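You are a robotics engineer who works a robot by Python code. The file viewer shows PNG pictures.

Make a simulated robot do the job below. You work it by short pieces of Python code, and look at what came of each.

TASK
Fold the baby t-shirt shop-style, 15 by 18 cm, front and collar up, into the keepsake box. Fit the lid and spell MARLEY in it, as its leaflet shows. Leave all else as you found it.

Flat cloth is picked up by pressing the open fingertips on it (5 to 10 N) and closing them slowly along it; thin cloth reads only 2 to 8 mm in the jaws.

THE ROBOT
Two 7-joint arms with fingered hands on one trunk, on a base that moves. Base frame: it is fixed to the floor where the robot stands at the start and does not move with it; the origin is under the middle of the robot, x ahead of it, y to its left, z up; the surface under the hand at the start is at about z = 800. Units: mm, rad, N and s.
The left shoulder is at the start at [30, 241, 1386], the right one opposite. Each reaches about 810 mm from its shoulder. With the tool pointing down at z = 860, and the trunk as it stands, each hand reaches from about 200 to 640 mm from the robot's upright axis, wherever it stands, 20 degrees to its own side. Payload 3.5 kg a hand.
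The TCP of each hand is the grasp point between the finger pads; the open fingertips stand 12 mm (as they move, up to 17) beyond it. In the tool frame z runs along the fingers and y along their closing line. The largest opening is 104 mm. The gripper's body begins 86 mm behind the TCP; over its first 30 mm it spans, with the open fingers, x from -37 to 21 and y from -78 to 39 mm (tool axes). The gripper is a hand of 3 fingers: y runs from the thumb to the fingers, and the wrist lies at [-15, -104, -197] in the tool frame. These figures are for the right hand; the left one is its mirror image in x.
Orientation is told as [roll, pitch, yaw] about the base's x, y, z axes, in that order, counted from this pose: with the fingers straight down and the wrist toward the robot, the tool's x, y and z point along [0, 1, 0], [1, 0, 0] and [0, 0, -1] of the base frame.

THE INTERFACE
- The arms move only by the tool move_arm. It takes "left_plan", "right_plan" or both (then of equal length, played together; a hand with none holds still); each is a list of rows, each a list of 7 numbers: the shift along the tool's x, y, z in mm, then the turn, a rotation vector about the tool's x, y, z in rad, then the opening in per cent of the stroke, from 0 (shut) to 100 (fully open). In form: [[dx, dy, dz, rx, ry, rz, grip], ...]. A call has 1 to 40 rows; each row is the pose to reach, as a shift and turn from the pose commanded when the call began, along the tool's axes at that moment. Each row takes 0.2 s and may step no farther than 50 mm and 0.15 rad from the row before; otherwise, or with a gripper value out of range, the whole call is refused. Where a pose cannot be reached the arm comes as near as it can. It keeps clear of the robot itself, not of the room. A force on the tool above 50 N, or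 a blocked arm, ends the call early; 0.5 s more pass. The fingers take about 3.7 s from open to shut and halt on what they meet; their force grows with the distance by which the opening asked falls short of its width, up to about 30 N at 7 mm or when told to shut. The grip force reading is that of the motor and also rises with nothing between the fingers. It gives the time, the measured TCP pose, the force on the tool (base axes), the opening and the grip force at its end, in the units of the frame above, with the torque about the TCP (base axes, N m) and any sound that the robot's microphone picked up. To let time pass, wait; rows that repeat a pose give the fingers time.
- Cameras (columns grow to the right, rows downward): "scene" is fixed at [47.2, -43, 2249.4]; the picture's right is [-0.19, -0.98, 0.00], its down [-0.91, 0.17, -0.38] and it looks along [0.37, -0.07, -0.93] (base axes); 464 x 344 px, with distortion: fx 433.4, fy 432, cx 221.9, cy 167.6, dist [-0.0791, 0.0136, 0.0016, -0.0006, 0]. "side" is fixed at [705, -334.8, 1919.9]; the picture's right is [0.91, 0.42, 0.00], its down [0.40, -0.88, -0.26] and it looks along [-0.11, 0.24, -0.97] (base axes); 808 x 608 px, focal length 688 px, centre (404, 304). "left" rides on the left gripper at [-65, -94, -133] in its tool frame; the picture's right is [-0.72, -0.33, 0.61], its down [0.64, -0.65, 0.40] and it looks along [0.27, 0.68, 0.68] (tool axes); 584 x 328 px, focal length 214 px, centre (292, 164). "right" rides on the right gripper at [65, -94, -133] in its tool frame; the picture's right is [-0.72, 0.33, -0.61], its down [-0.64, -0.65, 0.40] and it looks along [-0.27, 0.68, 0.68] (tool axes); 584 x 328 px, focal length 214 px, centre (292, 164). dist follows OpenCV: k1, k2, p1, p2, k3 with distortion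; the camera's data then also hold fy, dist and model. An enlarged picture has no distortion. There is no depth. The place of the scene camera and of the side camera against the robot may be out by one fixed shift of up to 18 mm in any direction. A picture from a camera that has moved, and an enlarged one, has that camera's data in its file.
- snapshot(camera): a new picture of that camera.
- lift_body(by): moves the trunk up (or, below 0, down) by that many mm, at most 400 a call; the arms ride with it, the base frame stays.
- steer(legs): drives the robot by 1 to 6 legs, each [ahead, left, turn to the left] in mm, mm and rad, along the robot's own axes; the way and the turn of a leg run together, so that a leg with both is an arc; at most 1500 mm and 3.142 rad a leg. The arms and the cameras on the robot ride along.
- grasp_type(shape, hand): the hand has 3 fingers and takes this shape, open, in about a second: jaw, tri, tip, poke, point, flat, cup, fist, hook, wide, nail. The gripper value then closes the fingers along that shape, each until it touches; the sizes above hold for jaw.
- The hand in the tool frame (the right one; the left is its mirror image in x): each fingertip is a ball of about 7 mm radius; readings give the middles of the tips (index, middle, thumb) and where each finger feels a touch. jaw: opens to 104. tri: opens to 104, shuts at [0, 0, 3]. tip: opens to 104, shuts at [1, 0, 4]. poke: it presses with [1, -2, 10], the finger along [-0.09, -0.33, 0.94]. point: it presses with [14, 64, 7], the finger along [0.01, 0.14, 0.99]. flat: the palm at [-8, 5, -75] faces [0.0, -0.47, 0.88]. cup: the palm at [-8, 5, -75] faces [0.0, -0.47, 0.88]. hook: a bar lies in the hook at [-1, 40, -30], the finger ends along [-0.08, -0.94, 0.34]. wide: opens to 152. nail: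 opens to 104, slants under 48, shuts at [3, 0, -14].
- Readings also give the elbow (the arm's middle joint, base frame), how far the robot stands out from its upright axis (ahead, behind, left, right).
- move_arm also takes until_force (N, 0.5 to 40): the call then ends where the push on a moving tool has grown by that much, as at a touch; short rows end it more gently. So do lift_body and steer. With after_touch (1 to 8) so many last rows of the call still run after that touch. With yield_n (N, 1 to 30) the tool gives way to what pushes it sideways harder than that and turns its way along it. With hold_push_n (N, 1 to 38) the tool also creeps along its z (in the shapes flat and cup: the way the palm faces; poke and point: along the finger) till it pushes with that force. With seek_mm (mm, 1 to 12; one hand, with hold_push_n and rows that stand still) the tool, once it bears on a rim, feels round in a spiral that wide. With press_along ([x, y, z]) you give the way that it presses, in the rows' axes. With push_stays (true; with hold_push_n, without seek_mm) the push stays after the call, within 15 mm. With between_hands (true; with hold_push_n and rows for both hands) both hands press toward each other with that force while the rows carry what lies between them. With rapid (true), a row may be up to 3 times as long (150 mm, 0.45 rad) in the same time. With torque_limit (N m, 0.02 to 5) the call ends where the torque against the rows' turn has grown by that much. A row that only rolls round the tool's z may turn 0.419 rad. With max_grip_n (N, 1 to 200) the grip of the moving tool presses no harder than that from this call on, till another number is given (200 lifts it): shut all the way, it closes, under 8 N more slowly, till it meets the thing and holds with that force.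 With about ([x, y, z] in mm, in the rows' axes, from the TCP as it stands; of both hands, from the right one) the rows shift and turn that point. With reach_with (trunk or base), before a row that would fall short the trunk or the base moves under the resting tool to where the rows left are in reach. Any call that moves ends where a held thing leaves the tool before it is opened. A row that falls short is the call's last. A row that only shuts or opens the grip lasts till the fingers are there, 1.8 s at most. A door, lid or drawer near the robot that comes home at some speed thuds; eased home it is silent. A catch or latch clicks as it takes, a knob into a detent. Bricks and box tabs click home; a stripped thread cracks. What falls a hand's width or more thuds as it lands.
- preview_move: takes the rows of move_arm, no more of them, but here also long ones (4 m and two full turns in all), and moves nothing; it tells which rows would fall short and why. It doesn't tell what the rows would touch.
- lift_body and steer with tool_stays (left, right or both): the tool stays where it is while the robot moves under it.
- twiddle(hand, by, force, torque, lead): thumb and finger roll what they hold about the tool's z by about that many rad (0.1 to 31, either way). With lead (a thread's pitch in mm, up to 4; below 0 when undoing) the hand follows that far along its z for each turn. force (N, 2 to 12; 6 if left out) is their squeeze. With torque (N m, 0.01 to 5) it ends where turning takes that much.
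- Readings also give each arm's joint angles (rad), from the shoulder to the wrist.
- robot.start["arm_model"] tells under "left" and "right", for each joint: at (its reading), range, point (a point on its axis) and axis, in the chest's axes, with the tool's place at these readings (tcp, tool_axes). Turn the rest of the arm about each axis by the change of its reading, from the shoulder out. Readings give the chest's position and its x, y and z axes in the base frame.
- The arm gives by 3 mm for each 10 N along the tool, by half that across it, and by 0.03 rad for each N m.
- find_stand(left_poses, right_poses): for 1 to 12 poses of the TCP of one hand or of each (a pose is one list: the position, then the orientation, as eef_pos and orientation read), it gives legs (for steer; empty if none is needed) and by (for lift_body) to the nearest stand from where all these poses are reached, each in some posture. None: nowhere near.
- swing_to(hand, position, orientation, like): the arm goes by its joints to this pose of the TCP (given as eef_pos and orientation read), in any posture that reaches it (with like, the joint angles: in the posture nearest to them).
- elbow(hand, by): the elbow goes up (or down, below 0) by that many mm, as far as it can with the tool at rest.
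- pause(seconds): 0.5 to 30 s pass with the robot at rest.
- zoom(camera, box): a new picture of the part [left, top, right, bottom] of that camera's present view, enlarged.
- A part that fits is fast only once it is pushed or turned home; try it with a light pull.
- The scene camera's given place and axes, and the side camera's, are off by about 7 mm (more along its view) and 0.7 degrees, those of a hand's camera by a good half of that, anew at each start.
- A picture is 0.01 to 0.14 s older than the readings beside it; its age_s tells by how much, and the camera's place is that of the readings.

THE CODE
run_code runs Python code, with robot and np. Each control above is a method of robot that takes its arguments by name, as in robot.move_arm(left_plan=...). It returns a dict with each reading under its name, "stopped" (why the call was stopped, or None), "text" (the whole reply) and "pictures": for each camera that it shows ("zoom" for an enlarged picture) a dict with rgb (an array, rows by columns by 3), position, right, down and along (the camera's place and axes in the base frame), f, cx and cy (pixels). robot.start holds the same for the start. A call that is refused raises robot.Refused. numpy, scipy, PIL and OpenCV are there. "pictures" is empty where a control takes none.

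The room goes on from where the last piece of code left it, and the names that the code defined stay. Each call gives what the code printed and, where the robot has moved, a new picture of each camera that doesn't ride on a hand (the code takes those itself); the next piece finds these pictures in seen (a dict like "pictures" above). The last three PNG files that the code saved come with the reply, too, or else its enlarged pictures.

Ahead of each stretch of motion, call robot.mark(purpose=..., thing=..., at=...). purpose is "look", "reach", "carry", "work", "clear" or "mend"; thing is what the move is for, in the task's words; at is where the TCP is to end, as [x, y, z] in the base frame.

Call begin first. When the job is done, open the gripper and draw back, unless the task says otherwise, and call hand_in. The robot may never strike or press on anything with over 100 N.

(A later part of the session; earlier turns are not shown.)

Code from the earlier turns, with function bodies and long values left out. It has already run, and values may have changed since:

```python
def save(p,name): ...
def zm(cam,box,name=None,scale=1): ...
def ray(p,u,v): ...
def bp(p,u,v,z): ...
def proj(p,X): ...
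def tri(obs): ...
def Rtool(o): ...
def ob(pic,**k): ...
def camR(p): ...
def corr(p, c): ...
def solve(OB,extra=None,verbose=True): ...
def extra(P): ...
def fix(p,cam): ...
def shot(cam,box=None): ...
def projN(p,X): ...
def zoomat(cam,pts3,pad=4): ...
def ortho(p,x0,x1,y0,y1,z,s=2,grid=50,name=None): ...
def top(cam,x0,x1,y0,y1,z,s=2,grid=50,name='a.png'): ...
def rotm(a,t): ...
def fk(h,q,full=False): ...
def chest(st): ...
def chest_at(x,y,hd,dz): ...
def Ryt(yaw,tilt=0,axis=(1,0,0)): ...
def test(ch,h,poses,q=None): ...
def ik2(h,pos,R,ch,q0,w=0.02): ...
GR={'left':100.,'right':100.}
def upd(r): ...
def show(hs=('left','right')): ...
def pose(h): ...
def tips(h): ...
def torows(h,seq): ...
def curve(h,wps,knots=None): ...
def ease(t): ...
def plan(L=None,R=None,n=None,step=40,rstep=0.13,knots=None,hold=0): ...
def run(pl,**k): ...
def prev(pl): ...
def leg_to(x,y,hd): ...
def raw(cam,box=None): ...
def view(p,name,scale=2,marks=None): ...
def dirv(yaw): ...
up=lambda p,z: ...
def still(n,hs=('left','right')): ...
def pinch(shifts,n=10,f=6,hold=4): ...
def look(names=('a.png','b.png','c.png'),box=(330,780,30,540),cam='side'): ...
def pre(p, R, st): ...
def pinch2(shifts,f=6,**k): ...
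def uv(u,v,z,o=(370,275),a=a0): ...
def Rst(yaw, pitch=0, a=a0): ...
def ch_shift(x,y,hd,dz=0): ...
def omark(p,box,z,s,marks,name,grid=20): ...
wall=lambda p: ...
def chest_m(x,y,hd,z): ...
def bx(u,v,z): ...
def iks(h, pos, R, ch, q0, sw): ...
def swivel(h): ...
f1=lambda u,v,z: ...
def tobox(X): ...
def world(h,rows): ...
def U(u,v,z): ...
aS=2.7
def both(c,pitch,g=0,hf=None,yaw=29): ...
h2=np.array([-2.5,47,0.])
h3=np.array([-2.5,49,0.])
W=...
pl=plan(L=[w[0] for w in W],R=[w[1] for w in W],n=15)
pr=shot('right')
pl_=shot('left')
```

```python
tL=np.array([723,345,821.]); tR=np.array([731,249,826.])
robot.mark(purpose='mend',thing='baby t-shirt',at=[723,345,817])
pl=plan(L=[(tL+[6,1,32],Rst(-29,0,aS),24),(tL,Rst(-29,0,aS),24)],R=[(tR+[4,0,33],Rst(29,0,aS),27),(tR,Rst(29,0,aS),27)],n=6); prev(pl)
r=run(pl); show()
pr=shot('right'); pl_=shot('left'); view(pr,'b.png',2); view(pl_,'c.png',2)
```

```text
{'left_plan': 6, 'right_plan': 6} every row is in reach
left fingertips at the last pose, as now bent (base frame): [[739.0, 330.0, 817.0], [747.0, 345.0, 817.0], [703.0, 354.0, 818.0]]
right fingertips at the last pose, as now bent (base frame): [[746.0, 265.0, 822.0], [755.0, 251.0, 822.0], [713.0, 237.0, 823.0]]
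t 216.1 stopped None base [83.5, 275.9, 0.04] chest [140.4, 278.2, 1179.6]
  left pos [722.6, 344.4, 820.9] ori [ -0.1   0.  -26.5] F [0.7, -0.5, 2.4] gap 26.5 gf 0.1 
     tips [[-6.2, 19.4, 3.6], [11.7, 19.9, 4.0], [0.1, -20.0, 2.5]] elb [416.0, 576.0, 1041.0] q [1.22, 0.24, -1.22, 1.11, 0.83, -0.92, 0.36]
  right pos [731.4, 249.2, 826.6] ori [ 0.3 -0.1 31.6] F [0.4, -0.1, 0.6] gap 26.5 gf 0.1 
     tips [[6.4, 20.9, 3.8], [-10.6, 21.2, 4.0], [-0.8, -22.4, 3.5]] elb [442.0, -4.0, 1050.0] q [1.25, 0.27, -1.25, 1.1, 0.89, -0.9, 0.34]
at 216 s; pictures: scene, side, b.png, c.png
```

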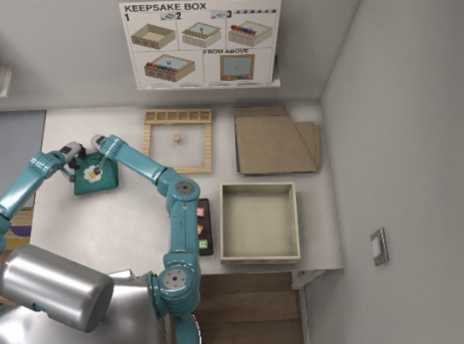

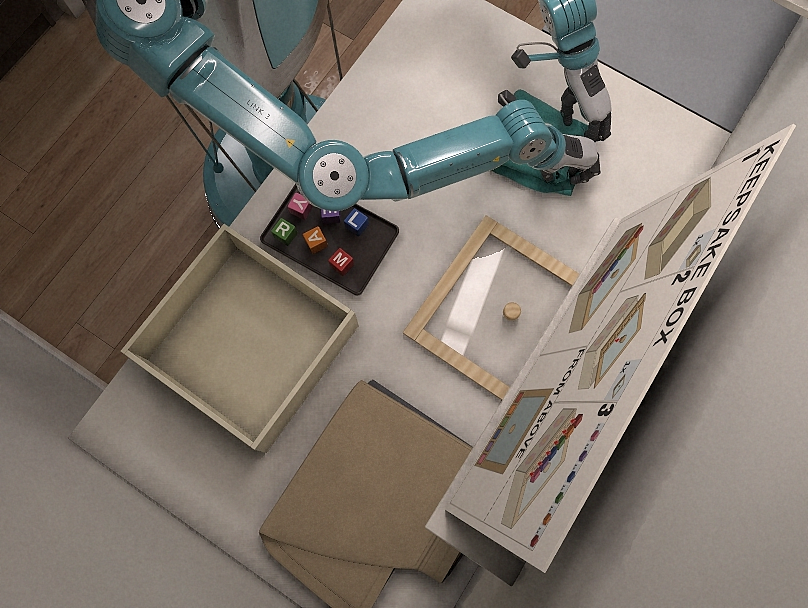

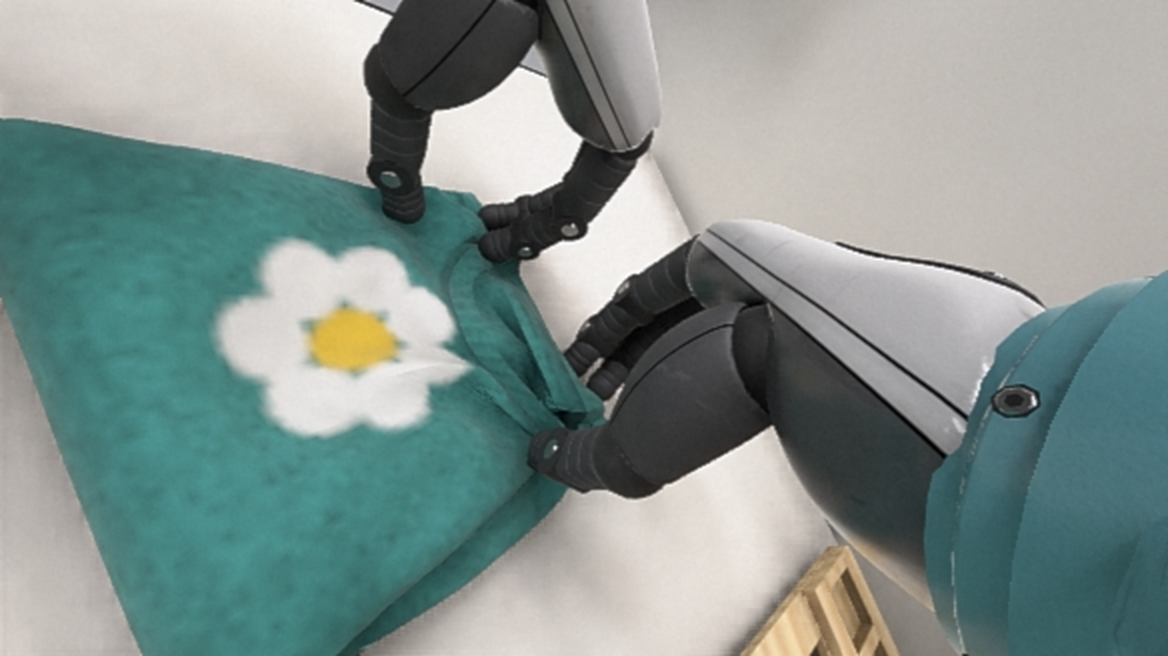

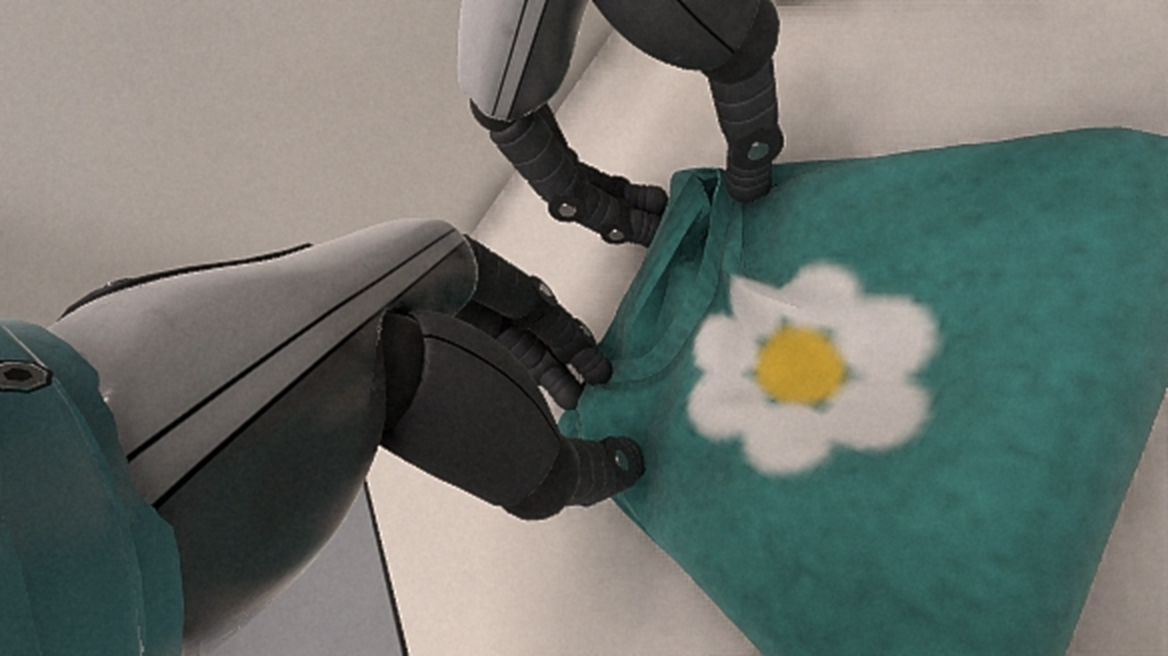

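```python
def closerows(g,shift,dz,n=4):
    gs=[g+(12.8-g)*(i+1)/n for i in range(n)]+[0]*6
    ge=gs[:n]+[8,3.5,0,0,0,0]
    return [[0,shift*(1-e/g),dz,0,0,0,gg] for gg,e in zip(gs,ge)]
pl={'left_plan':[[0,0,3.5,0,0,0,24]]+closerows(24,5,3.5,3),'right_plan':closerows(27,6,1,4)}
r=run(pl); show()
pL,_=pose('left'); pR,_=pose('right')
pl=plan(L=[(pL+[3,-1,9],Rst(-29,2,aS),0)],R=[(pR+[3,-1,4],Rst(29,2,aS),0)],n=2)
r=run(pl); show()
pr=shot('right'); pl_=shot('left'); view(pr,'b.png',2); view(pl_,'c.png',2)
top('scene',560,820,180,420,815,3,20,'a.png');
```

```text
t 218.7 stopped None base [83.5, 275.9, 0.04] chest [140.4, 278.2, 1179.5]
  left pos [727.8, 342.8, 818.9] ori [  0.   -0.1 -26.5] F [0.9, -0.9, 3.3] gap 4.2 gf 30.0 
     tips [[-7.0, 9.8, 4.0], [11.0, 5.9, 2.4], [-1.0, -3.5, -0.3]] elb [417.0, 569.0, 1042.0] q [1.22, 0.22, -1.21, 1.07, 0.83, -0.91, 0.34]
  right pos [736.1, 251.6, 825.7] ori [ 0.3 -0.1 31.6] F [-0.6, -0.2, 0.5] gap 4.0 gf 29.9 
     tips [[7.8, 9.8, 3.8], [-10.0, 6.9, 3.0], [1.6, -4.0, 1.0]] elb [444.0, 2.0, 1051.0] q [1.26, 0.25, -1.25, 1.06, 0.9, -0.89, 0.32]
t 219.8 stopped None base [83.5, 275.9, 0.04] chest [140.5, 278.4, 1179.5]
  left pos [730.4, 341.4, 826.6] ori [ -1.1   2.  -26. ] F [-0.1, -1.9, 0.9] gap 3.5 gf 30.2 
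     tips [[-5.6, 10.1, 4.1], [11.0, 5.9, 2.4], [-1.0, -3.5, -0.3]] elb [423.0, 561.0, 1049.0] q [1.25, 0.19, -1.2, 1.01, 0.89, -0.95, 0.3]
  right pos [739.4, 250.9, 829.4] ori [ 0.9  2.  31.6] F [-0.6, -0.2, 0.4] gap 2.0 gf 30.1 
     tips [[4.8, 10.8, 4.3], [-11.3, 5.7, 3.4], [0.7, -3.6, 2.5]] elb [447.0, 11.0, 1058.0] q [1.28, 0.22, -1.24, 1.0, 0.96, -0.92, 0.26]
at 221 s; pictures: scene, side, b.png, c.png, a.png
```

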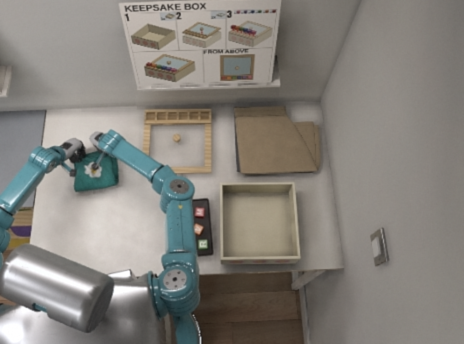

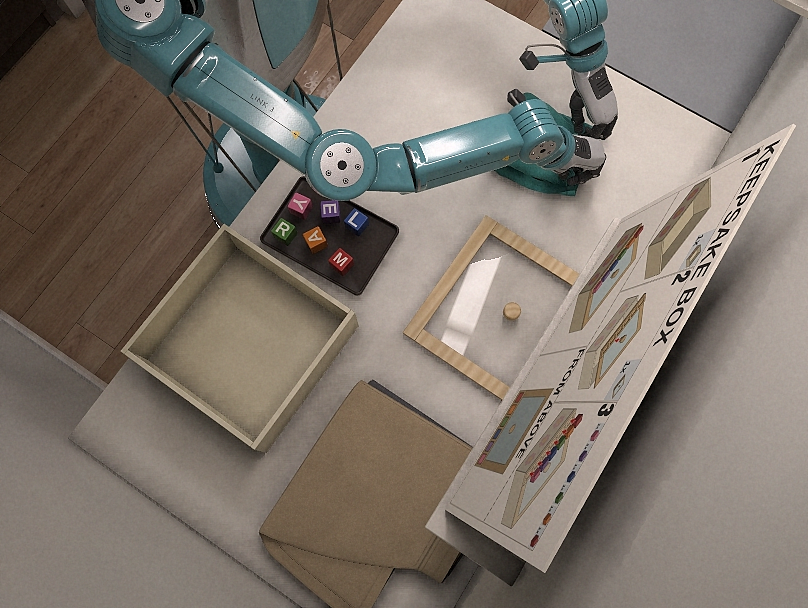

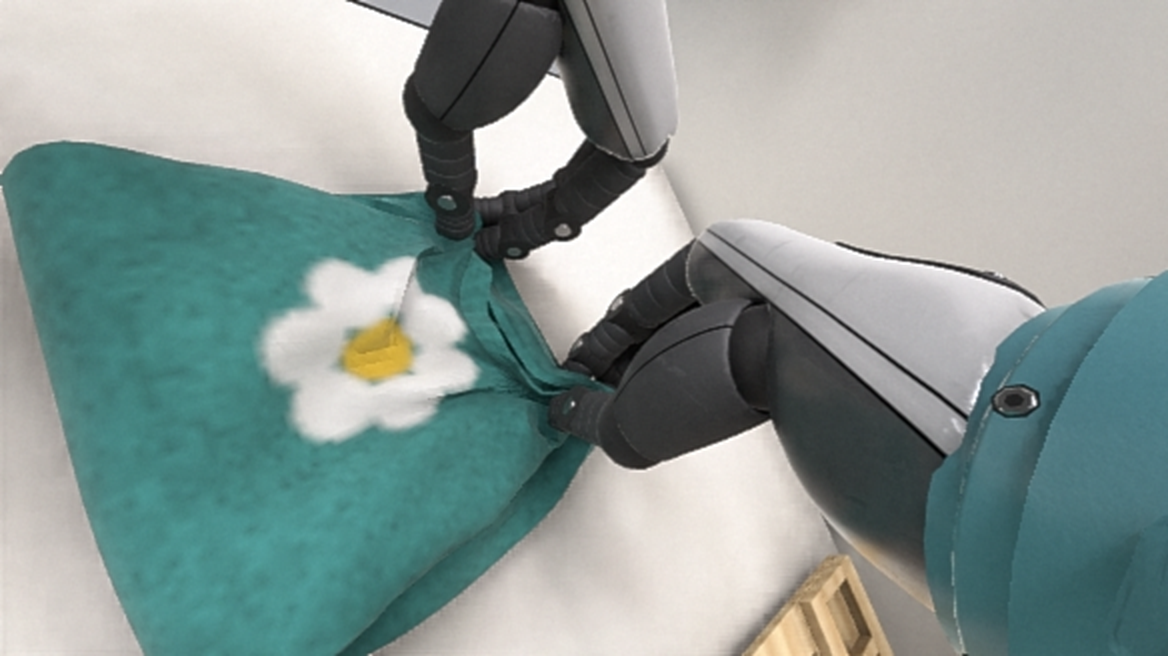

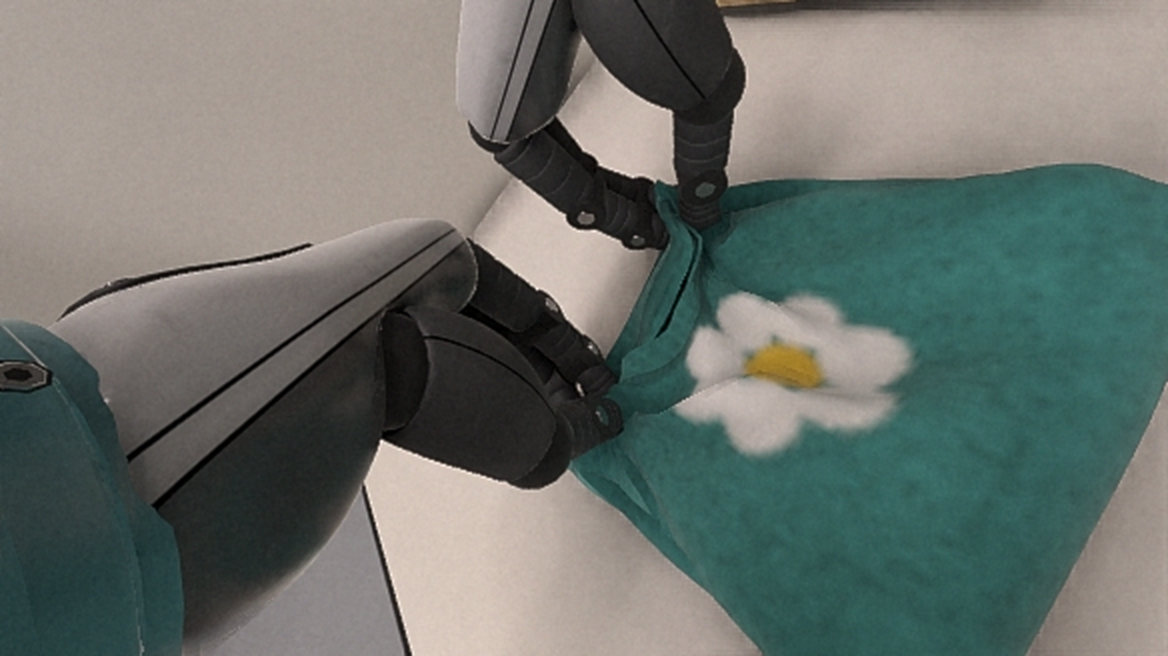

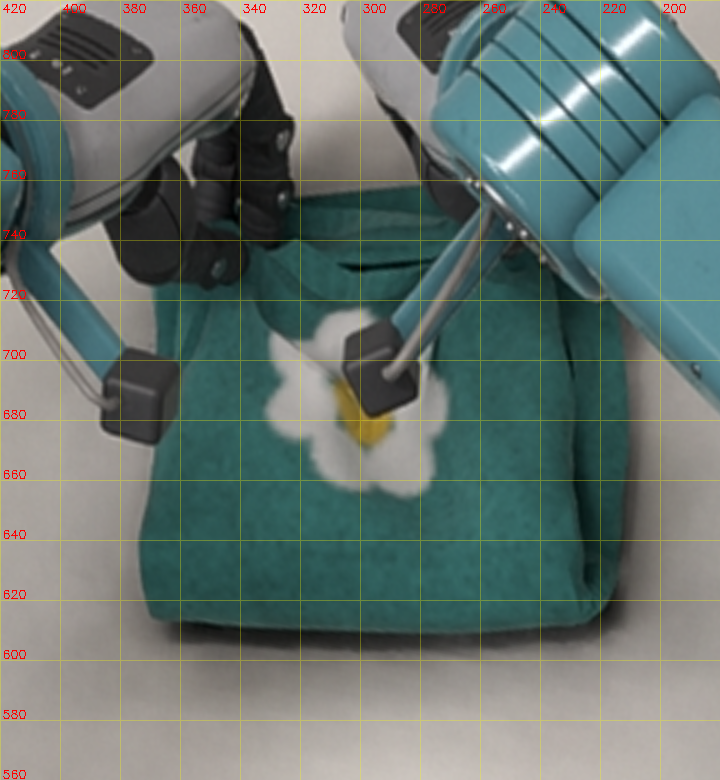

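```python
Lw=[(np.array([738,348,827.]),Rst(-25,3,aS),0),(np.array([742,349,825.]),Rst(-23,4,aS),18),(np.array([748,349,823.]),Rst(-22,5,aS),30)]
Rw=[(np.array([746,241,828.]),Rst(25,3,aS),0),(np.array([749,242,825.]),Rst(23,4,aS),18),(np.array([753,243,823.]),Rst(22,5,aS),30)]
pl=plan(L=Lw,R=Rw,n=9,knots=None)
print([round(r_[6],1) for r_ in pl['left_plan']])
for k in pl:
    for r_ in pl[k]:
        if r_[6]<12.5: r_[6]=0
prev(pl)
robot.mark(purpose='reach',thing='baby t-shirt',at=[748,349,816])
r=run(pl); show()
pr=shot('right'); pl_=shot('left'); view(pr,'b.png',2); view(pl_,'c.png',2)
top('side',560,820,180,420,812,3,20,'a.png');
```

```text
[0.0, 0.0, 0.0, 0.0, 1.8, 11.9, 20.5, 26.4, 30.0]
{'left_plan': 9, 'right_plan': 9} every row is in reach
left fingertips at the last pose, as now bent (base frame): [[755.0, 340.0, 818.0], [757.0, 357.0, 819.0], [745.0, 349.0, 823.0]]
right fingertips at the last pose, as now bent (base frame): [[759.0, 253.0, 818.0], [763.0, 236.0, 819.0], [749.0, 243.0, 822.0]]
t 226.4 stopped None base [83.5, 275.9, 0.04] chest [140.6, 278.3, 1179.5]
  left pos [747.7, 349.3, 822.7] ori [ -1.6   4.4 -19.5] F [0.1, -1.9, 0.1] gap 34.0 gf 0.0 
     tips [[-5.9, 22.7, 4.7], [10.6, 22.4, 3.2], [0.2, -30.9, 2.6]] elb [429.0, 536.0, 1059.0] q [1.29, 0.11, -1.18, 0.82, 0.88, -0.96, 0.33]
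  right pos [752.9, 243.5, 822.6] ori [ 2.   4.4 25. ] F [-0.1, -0.5, 1.1] gap 27.8 gf 0.0 
     tips [[6.5, 21.1, 3.5], [-10.6, 23.0, 4.0], [0.4, -23.9, 3.1]] elb [451.0, 32.0, 1062.0] q [1.3, 0.15, -1.23, 0.84, 0.96, -0.93, 0.3]
at 228 s; pictures: scene, side, b.png, c.png, a.png
```

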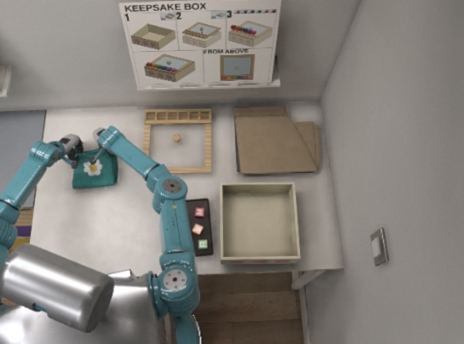

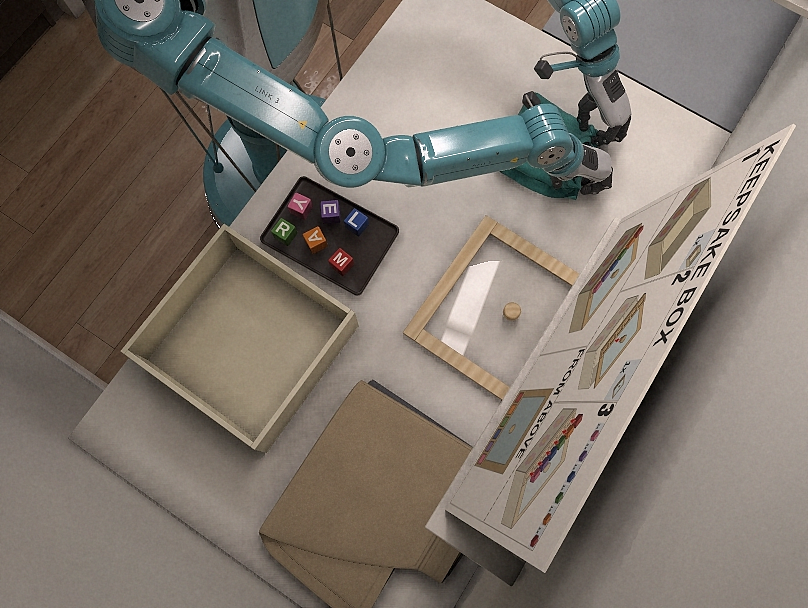

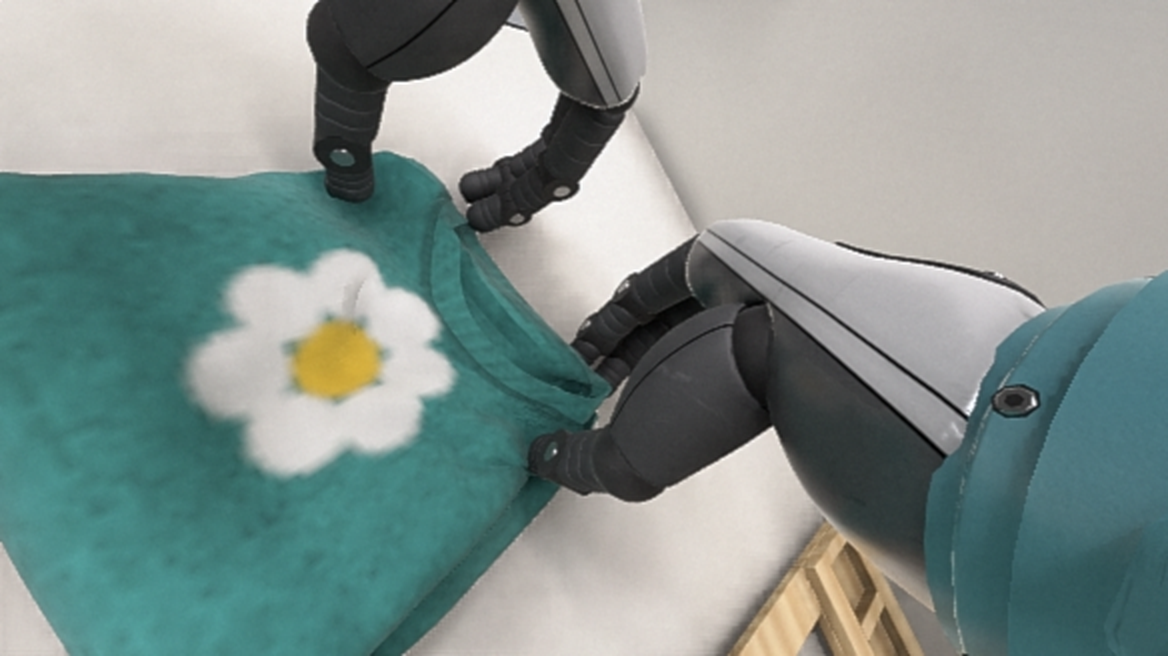

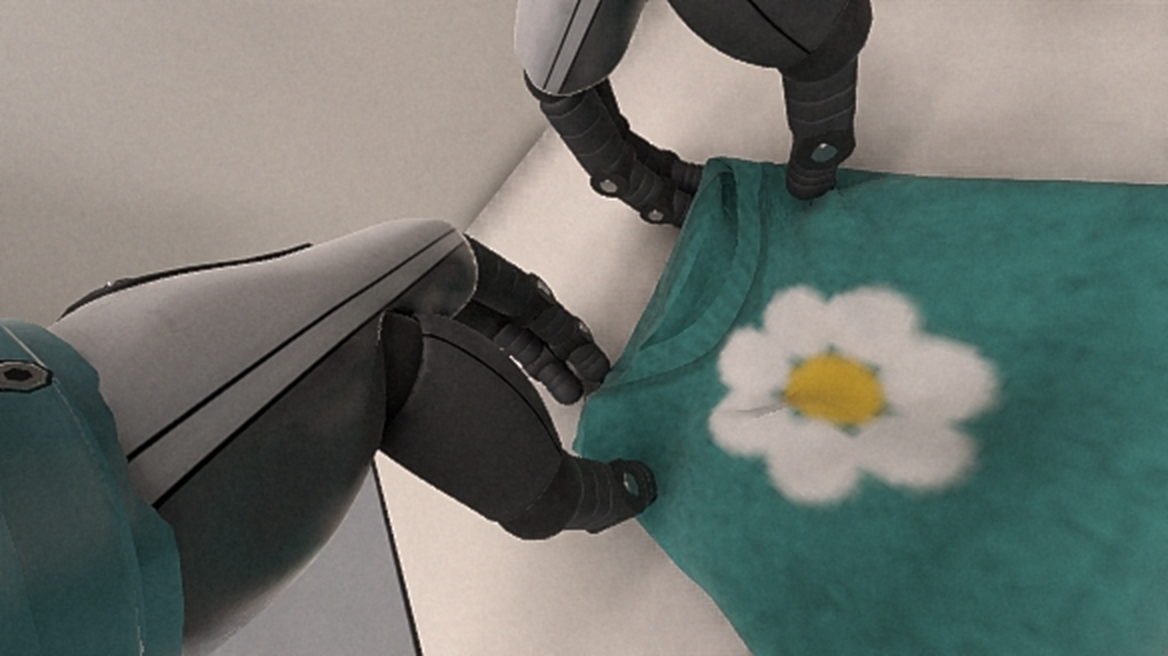

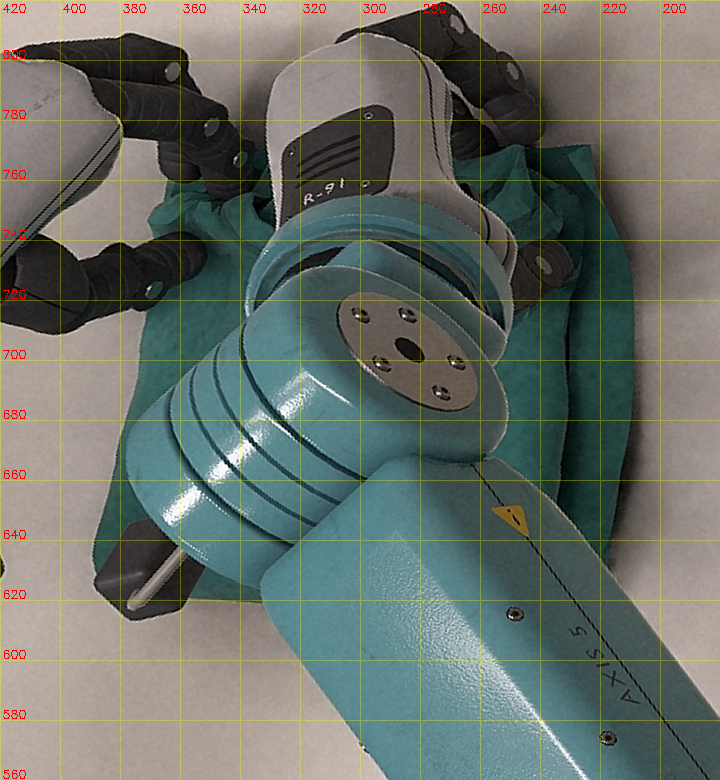

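```python
print(tips('left').round(),tips('right').round())
top('scene',580,820,180,420,815,3.5,20,'a.png')
p=zoomat('side',[[x,y,812] for x in (700,810) for y in (310,400)]); view(p,'b.png',1)
p=zoomat('side',[[x,y,812] for x in (700,810) for y in (195,285)]); view(p,'c.png',1)
```

```text
[[767. 336. 816.]
 [772. 352. 817.]
 [719. 360. 822.]] [[769. 258. 818.]
 [778. 244. 816.]
 [731. 234. 821.]]
at 228 s; pictures: a.png, b.png, c.png
```

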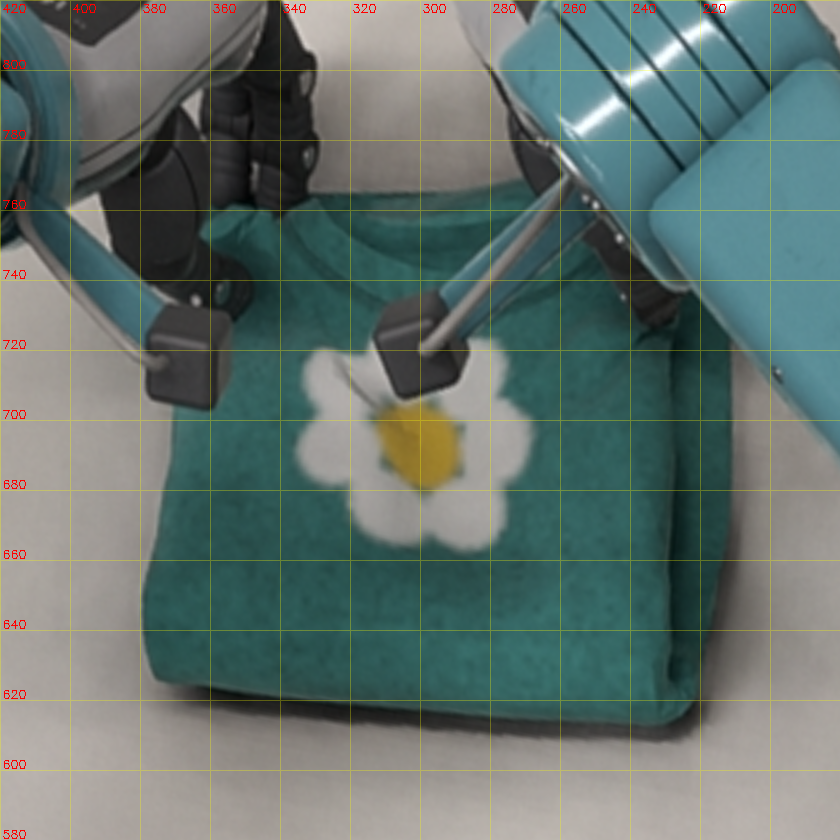

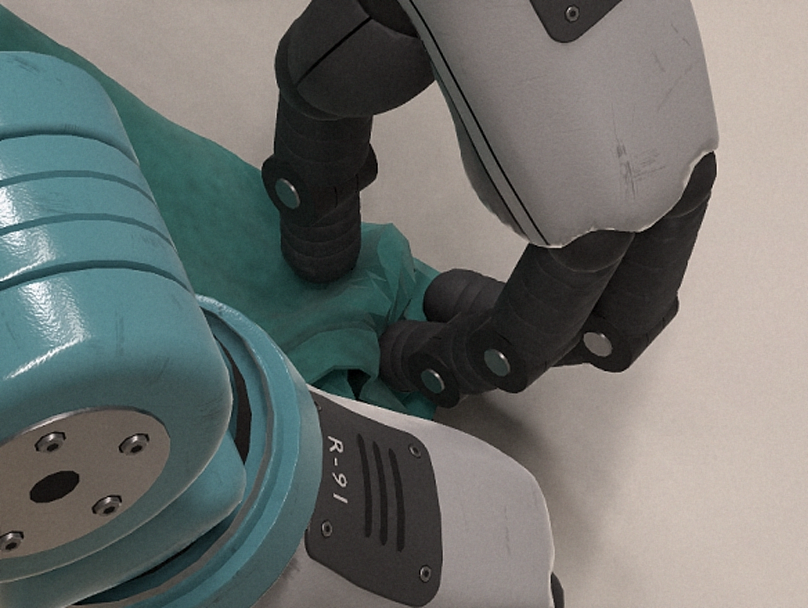

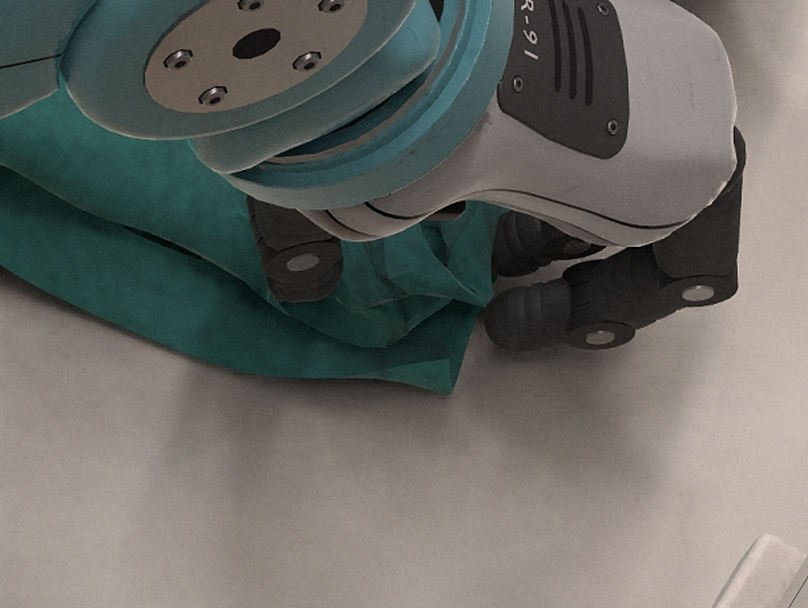

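```python
Lw=[(np.array([754,348,825.]),Rst(-22,5,aS),30),(np.array([758,346,819.]),Rst(-22,5,aS),30)]
Rw=[(np.array([757,242,825.]),Rst(22,5,aS),34),(np.array([760,241,819.]),Rst(22,5,aS),34)]
r=run(plan(L=Lw,R=Rw,n=4))
r=run(still(4),hold_push_n=7); show()
print(tips('left').round(),tips('right').round())
p=zoomat('side',[[x,y,812] for x in (700,810) for y in (310,400)]); view(p,'b.png',1)
p=zoomat('side',[[x,y,812] for x in (700,810) for y in (195,285)]); view(p,'c.png',1)
view(shot('right'),'a.png',2)
```

```text
t 230.5 stopped None base [83.5, 275.9, 0.04] chest [139.8, 278.2, 1179.7]
  left pos [757.9, 345.3, 817.1] ori [ -2.    4.7 -19.3] F [-0.9, -0.9, 6.1] gap 17.5 gf 1.1 
     tips [[-6.2, 13.7, 2.8], [11.1, 13.8, 2.8], [-0.5, -15.9, 1.9]] elb [432.0, 512.0, 1066.0] q [1.31, 0.03, -1.16, 0.65, 0.92, -0.91, 0.24]
  right pos [760.1, 240.9, 813.9] ori [ 1.6  4.5 25. ] F [-0.6, -1.4, 4.9] gap 35.0 gf 0.0 
     tips [[6.8, 23.6, 4.0], [-11.2, 23.8, 4.7], [-0.2, -25.7, 3.2]] elb [451.0, 45.0, 1063.0] q [1.3, 0.1, -1.22, 0.73, 0.97, -0.9, 0.24]
[[769. 335. 813.]
 [774. 351. 813.]
 [743. 350. 817.]] [[778. 257. 808.]
 [786. 241. 807.]
 [737. 230. 813.]]
at 231 s; pictures: scene, side, b.png, c.png, a.png
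```

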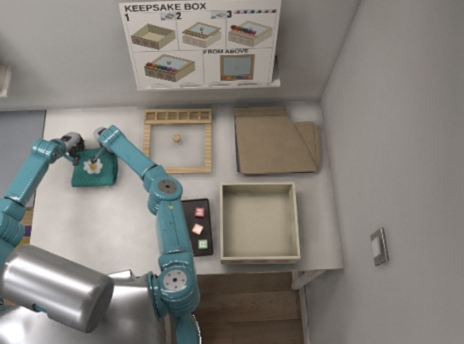

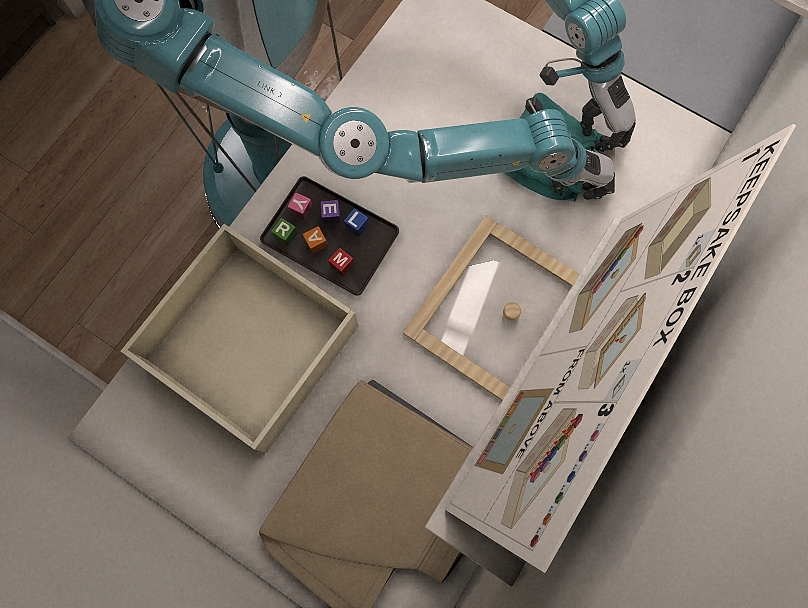

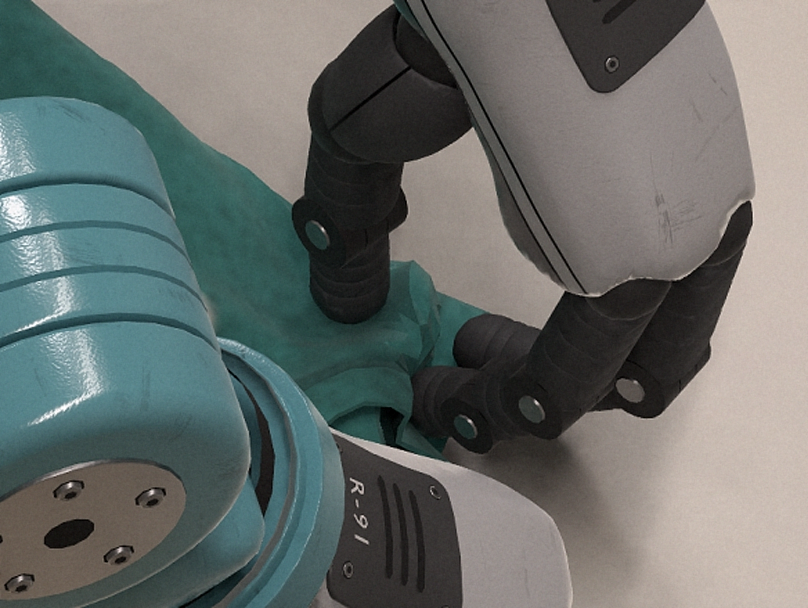

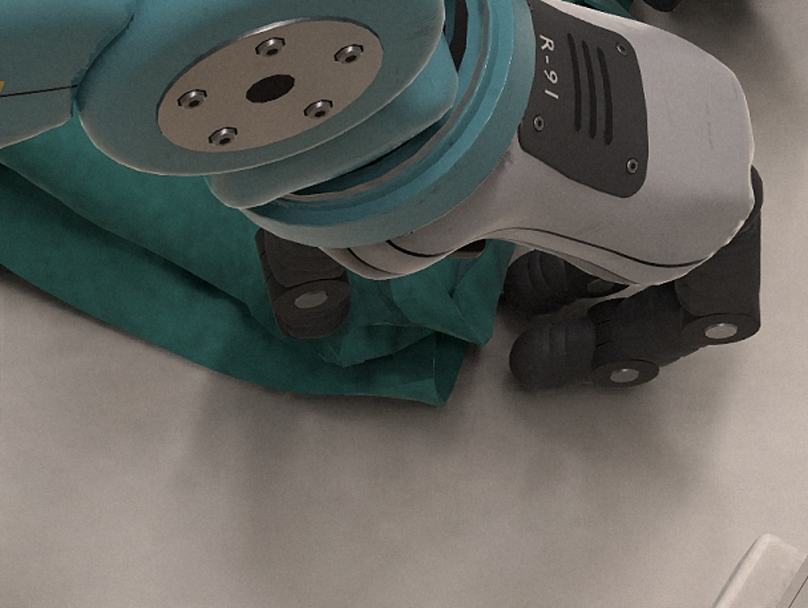

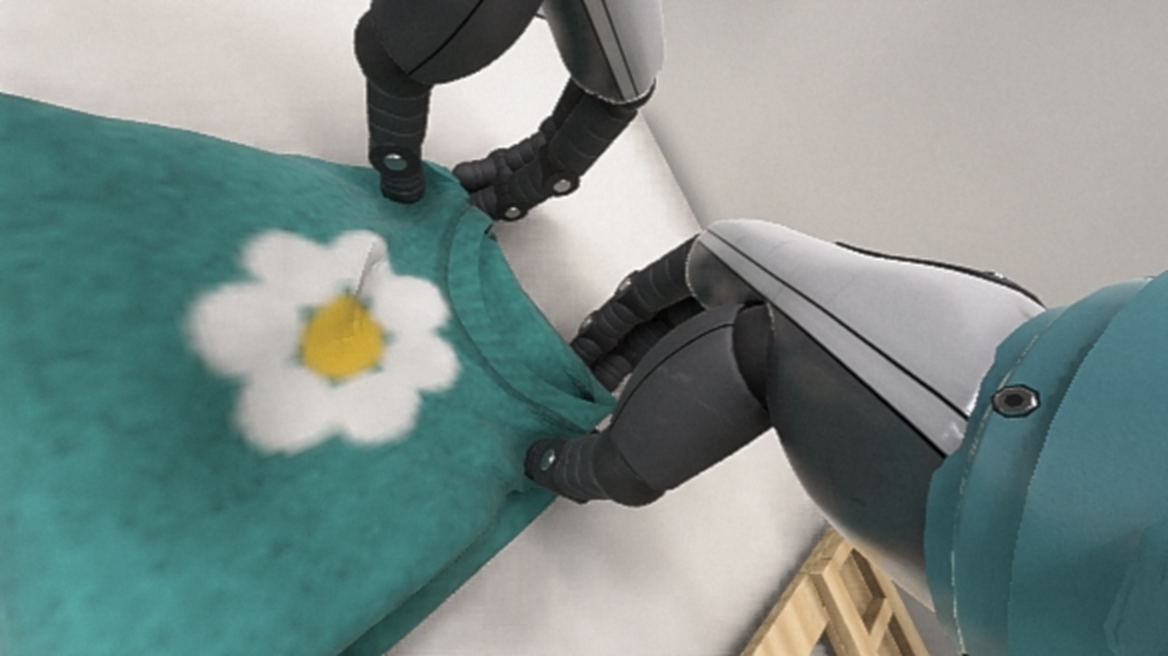

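```python
print(r['text']); print(GR)
s=robot.snapshot(camera='left'); print(s['text'])
top('scene',580,820,180,420,815,3.5,20,'a.png')
p=zoomat('side',[[x,y,808] for x in (700,810) for y in (310,400)]); omark(p,(700,810,300,400),806,8,list(tips('left')),'b.png',10)
view(shot('left'),'c.png',2)
```

```text
clock: 230.5
left_eef_pos: [757.9, 345.3, 817.1]
left_orientation: [-0.035, 0.082, -0.337]
left_contact_force: [-0.9, -0.9, 6.1]
left_mean force: [-0.91, -1.37, 3.89]
left_wrist_torque: [0.34, 0.06, 0.12]
left_finger_gap: 17.5
left_grasp_force: 1.1
left_shape: jaw
left_fingertips: [[-6.2, 13.7, 2.8], [11.1, 13.8, 2.8], [-0.5, -15.9, 1.9]]
left_joint angles: [1.307, 0.026, -1.159, 0.648, 0.92, -0.908, 0.237]
left_elbow: [432.0, 512.0, 1066.0]
right_eef_pos: [760.1, 240.9, 813.9]
right_orientation: [0.028, 0.079, 0.436]
right_contact_force: [-0.6, -1.4, 4.9]
right_mean force: [-0.38, -0.61, 2.21]
right_wrist_torque: [0.11, -0.09, 0.02]
right_finger_gap: 35.0
right_grasp_force: 0.0
right_shape: jaw
right_fingertips: [[6.8, 23.6, 4.0], [-11.2, 23.8, 4.7], [-0.2, -25.7, 3.2]]
right_touch: [[9.7, 24.6, 11.7], [-14.1, 23.0, 12.3], -]
right_joint angles: [1.304, 0.105, -1.216, 0.733, 0.972, -0.897, 0.236]
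right_elbow: [451.0, 45.0, 1063.0]
left joints allow a turn about the tool's z of: [0.175, -0.698]
right joints allow a turn about the tool's z of: [0.698, -0.175]
trunk travel left (down, up): [-273.0, 481.0]
robot x, y, heading: [83.5, 275.9, 0.04]
stands out: [740.0, 240.0, 300.0, 320.0]
chest position: [139.8, 278.2, 1179.7]
chest axes: [[0.9881, 0.0396, -0.1488], [-0.0401, 0.9992, -0.0001], [0.1487, 0.006, 0.9889]]
stops so far: 1
{'left': 30.0, 'right': 34.0}
taken
at 231 s; pictures: a.png, b.png, c.png
```

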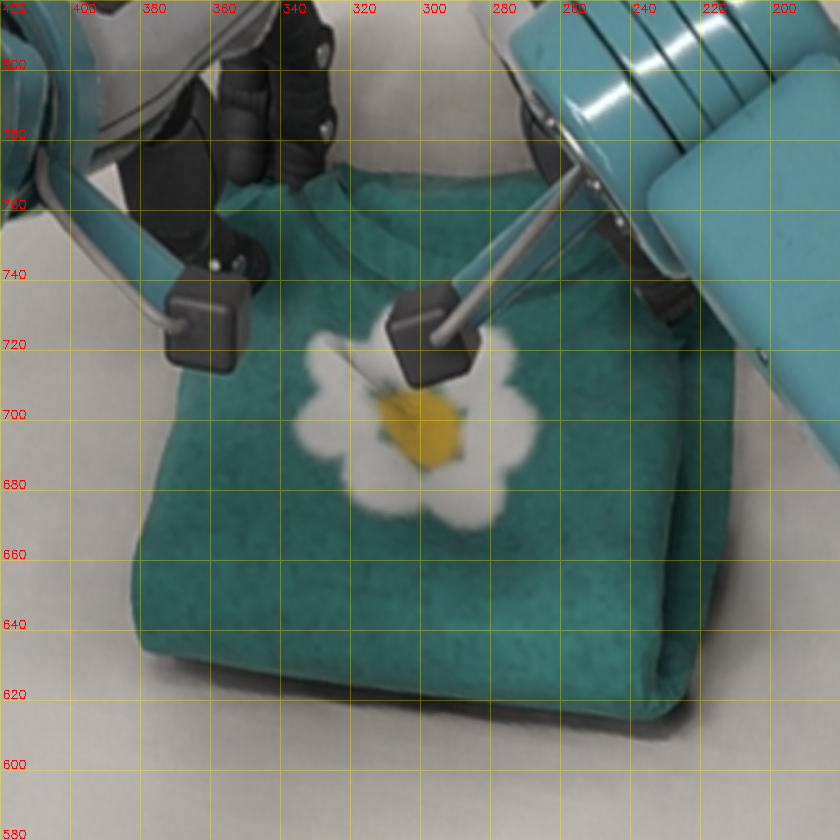

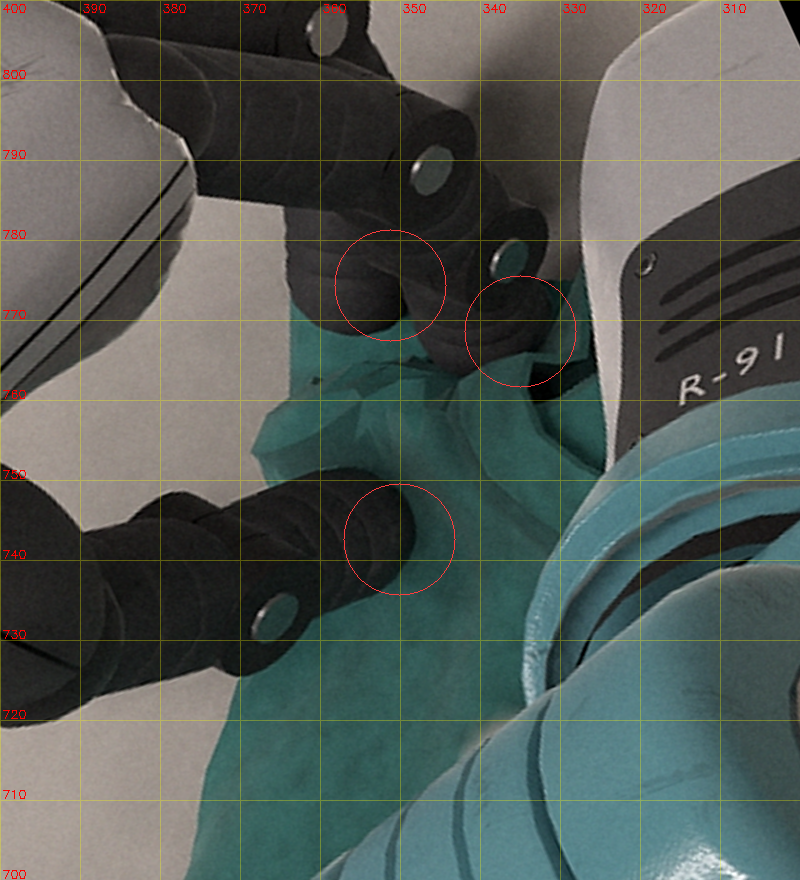

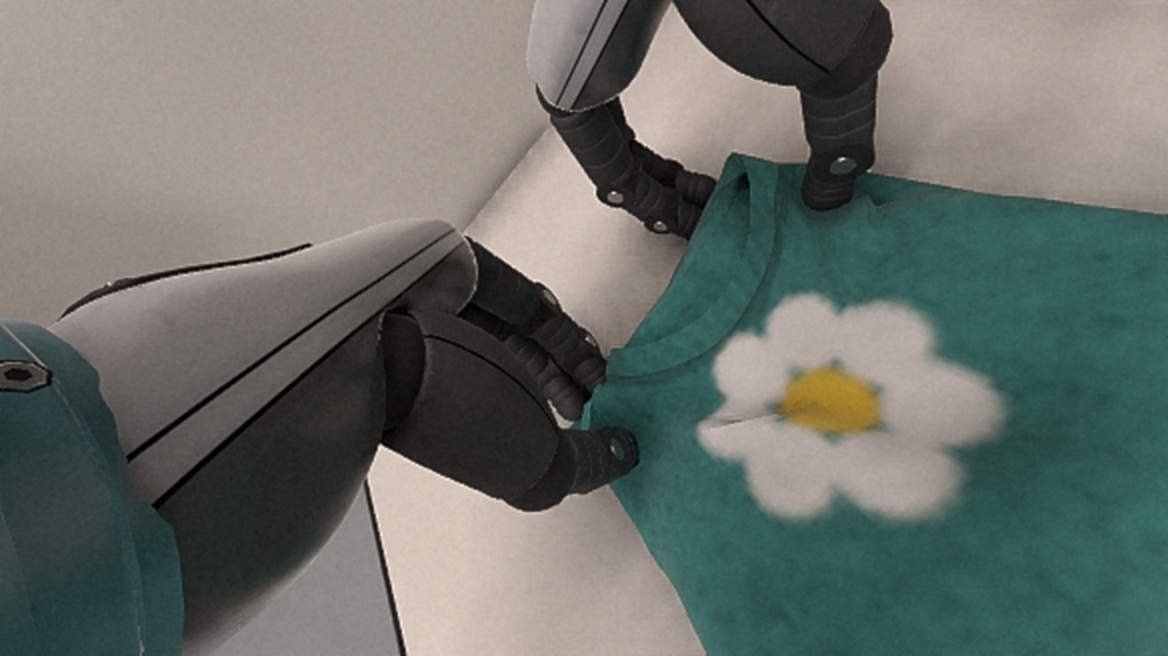

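```python
pL,RL=pose('left'); yv=RL[:,1].copy(); yv[2]=0; yv/=np.linalg.norm(yv)
GR['left']=18
Lw=[(pL+yv*2+[0,0,8],Rst(-22,7,aS),22),(pL+yv*10+[0,0,9],Rst(-22,8,aS),35),(pL+yv*11+[0,0,1],Rst(-22,8,aS),35)]
pl=plan(L=Lw,n=7); print([round(r_[6],1) for r_ in pl['left_plan']])
r=run(pl); show()
r=run(still(3,('left',)),hold_push_n=7); show()
print(tips('left').round(),tips('right').round())
p=zoomat('side',[[x,y,808] for x in (700,810) for y in (310,400)]); omark(p,(700,810,300,400),806,8,list(tips('left')),'b.png',10)
top('scene',580,820,180,420,815,3.5,20,'a.png');
```

```text
[18.3, 20.0, 24.0, 33.6, 35.0, 35.0, 35.0]
t 232.3 stopped None base [83.5, 275.9, 0.04] chest [140.3, 278.2, 1179.2]
  left pos [766.1, 342.6, 822.8] ori [ -2.9   7.3 -19.4] F [-0.6, -2.6, 0.7] gap 35.2 gf 0.0 
     tips [[-6.6, 24.5, 4.4], [11.2, 25.2, 3.8], [-0.1, -26.1, 2.2]] elb [436.0, 447.0, 1104.0] q [1.43, -0.19, -1.16, 0.15, 1.14, -0.84, -0.06]
  right pos [760.1, 241.4, 814.1] ori [ 1.6  4.6 25.1] F [-1.2, -0.7, 4.6] gap 34.0 gf 0.0 
     tips [[6.5, 24.8, 4.0], [-11.2, 25.0, 4.1], [-0.5, -25.9, 3.2]] elb [451.0, 45.0, 1063.0] q [1.31, 0.11, -1.22, 0.74, 0.97, -0.9, 0.24]
t 233.4 stopped None base [83.5, 275.9, 0.04] chest [140.2, 278.2, 1179.2]
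  left pos [764.0, 342.2, 817.0] ori [ -2.9   7.3 -19.4] F [0.1, -1.6, 2.1] gap 35.5 gf 0.0 
     tips [[-6.6, 24.5, 4.4], [11.2, 25.2, 3.8], [-0.1, -26.1, 2.2]] elb [435.0, 443.0, 1103.0] q [1.42, -0.21, -1.15, 0.12, 1.15, -0.83, -0.08]
  right pos [760.0, 241.4, 813.8] ori [ 1.6  4.5 25.1] F [-1.0, -0.6, 4.6] gap 34.5 gf 0.0 
     tips [[6.5, 24.8, 4.0], [-11.2, 25.0, 4.1], [0.5, -26.1, 3.0]] elb [451.0, 45.0, 1063.0] q [1.3, 0.11, -1.22, 0.74, 0.97, -0.9, 0.24]
[[784. 328. 810.]
 [791. 344. 809.]
 [739. 351. 818.]] [[779. 258. 808.]
 [787. 242. 807.]
 [736. 231. 813.]]
at 234 s; pictures: scene, side, b.png, a.png
```

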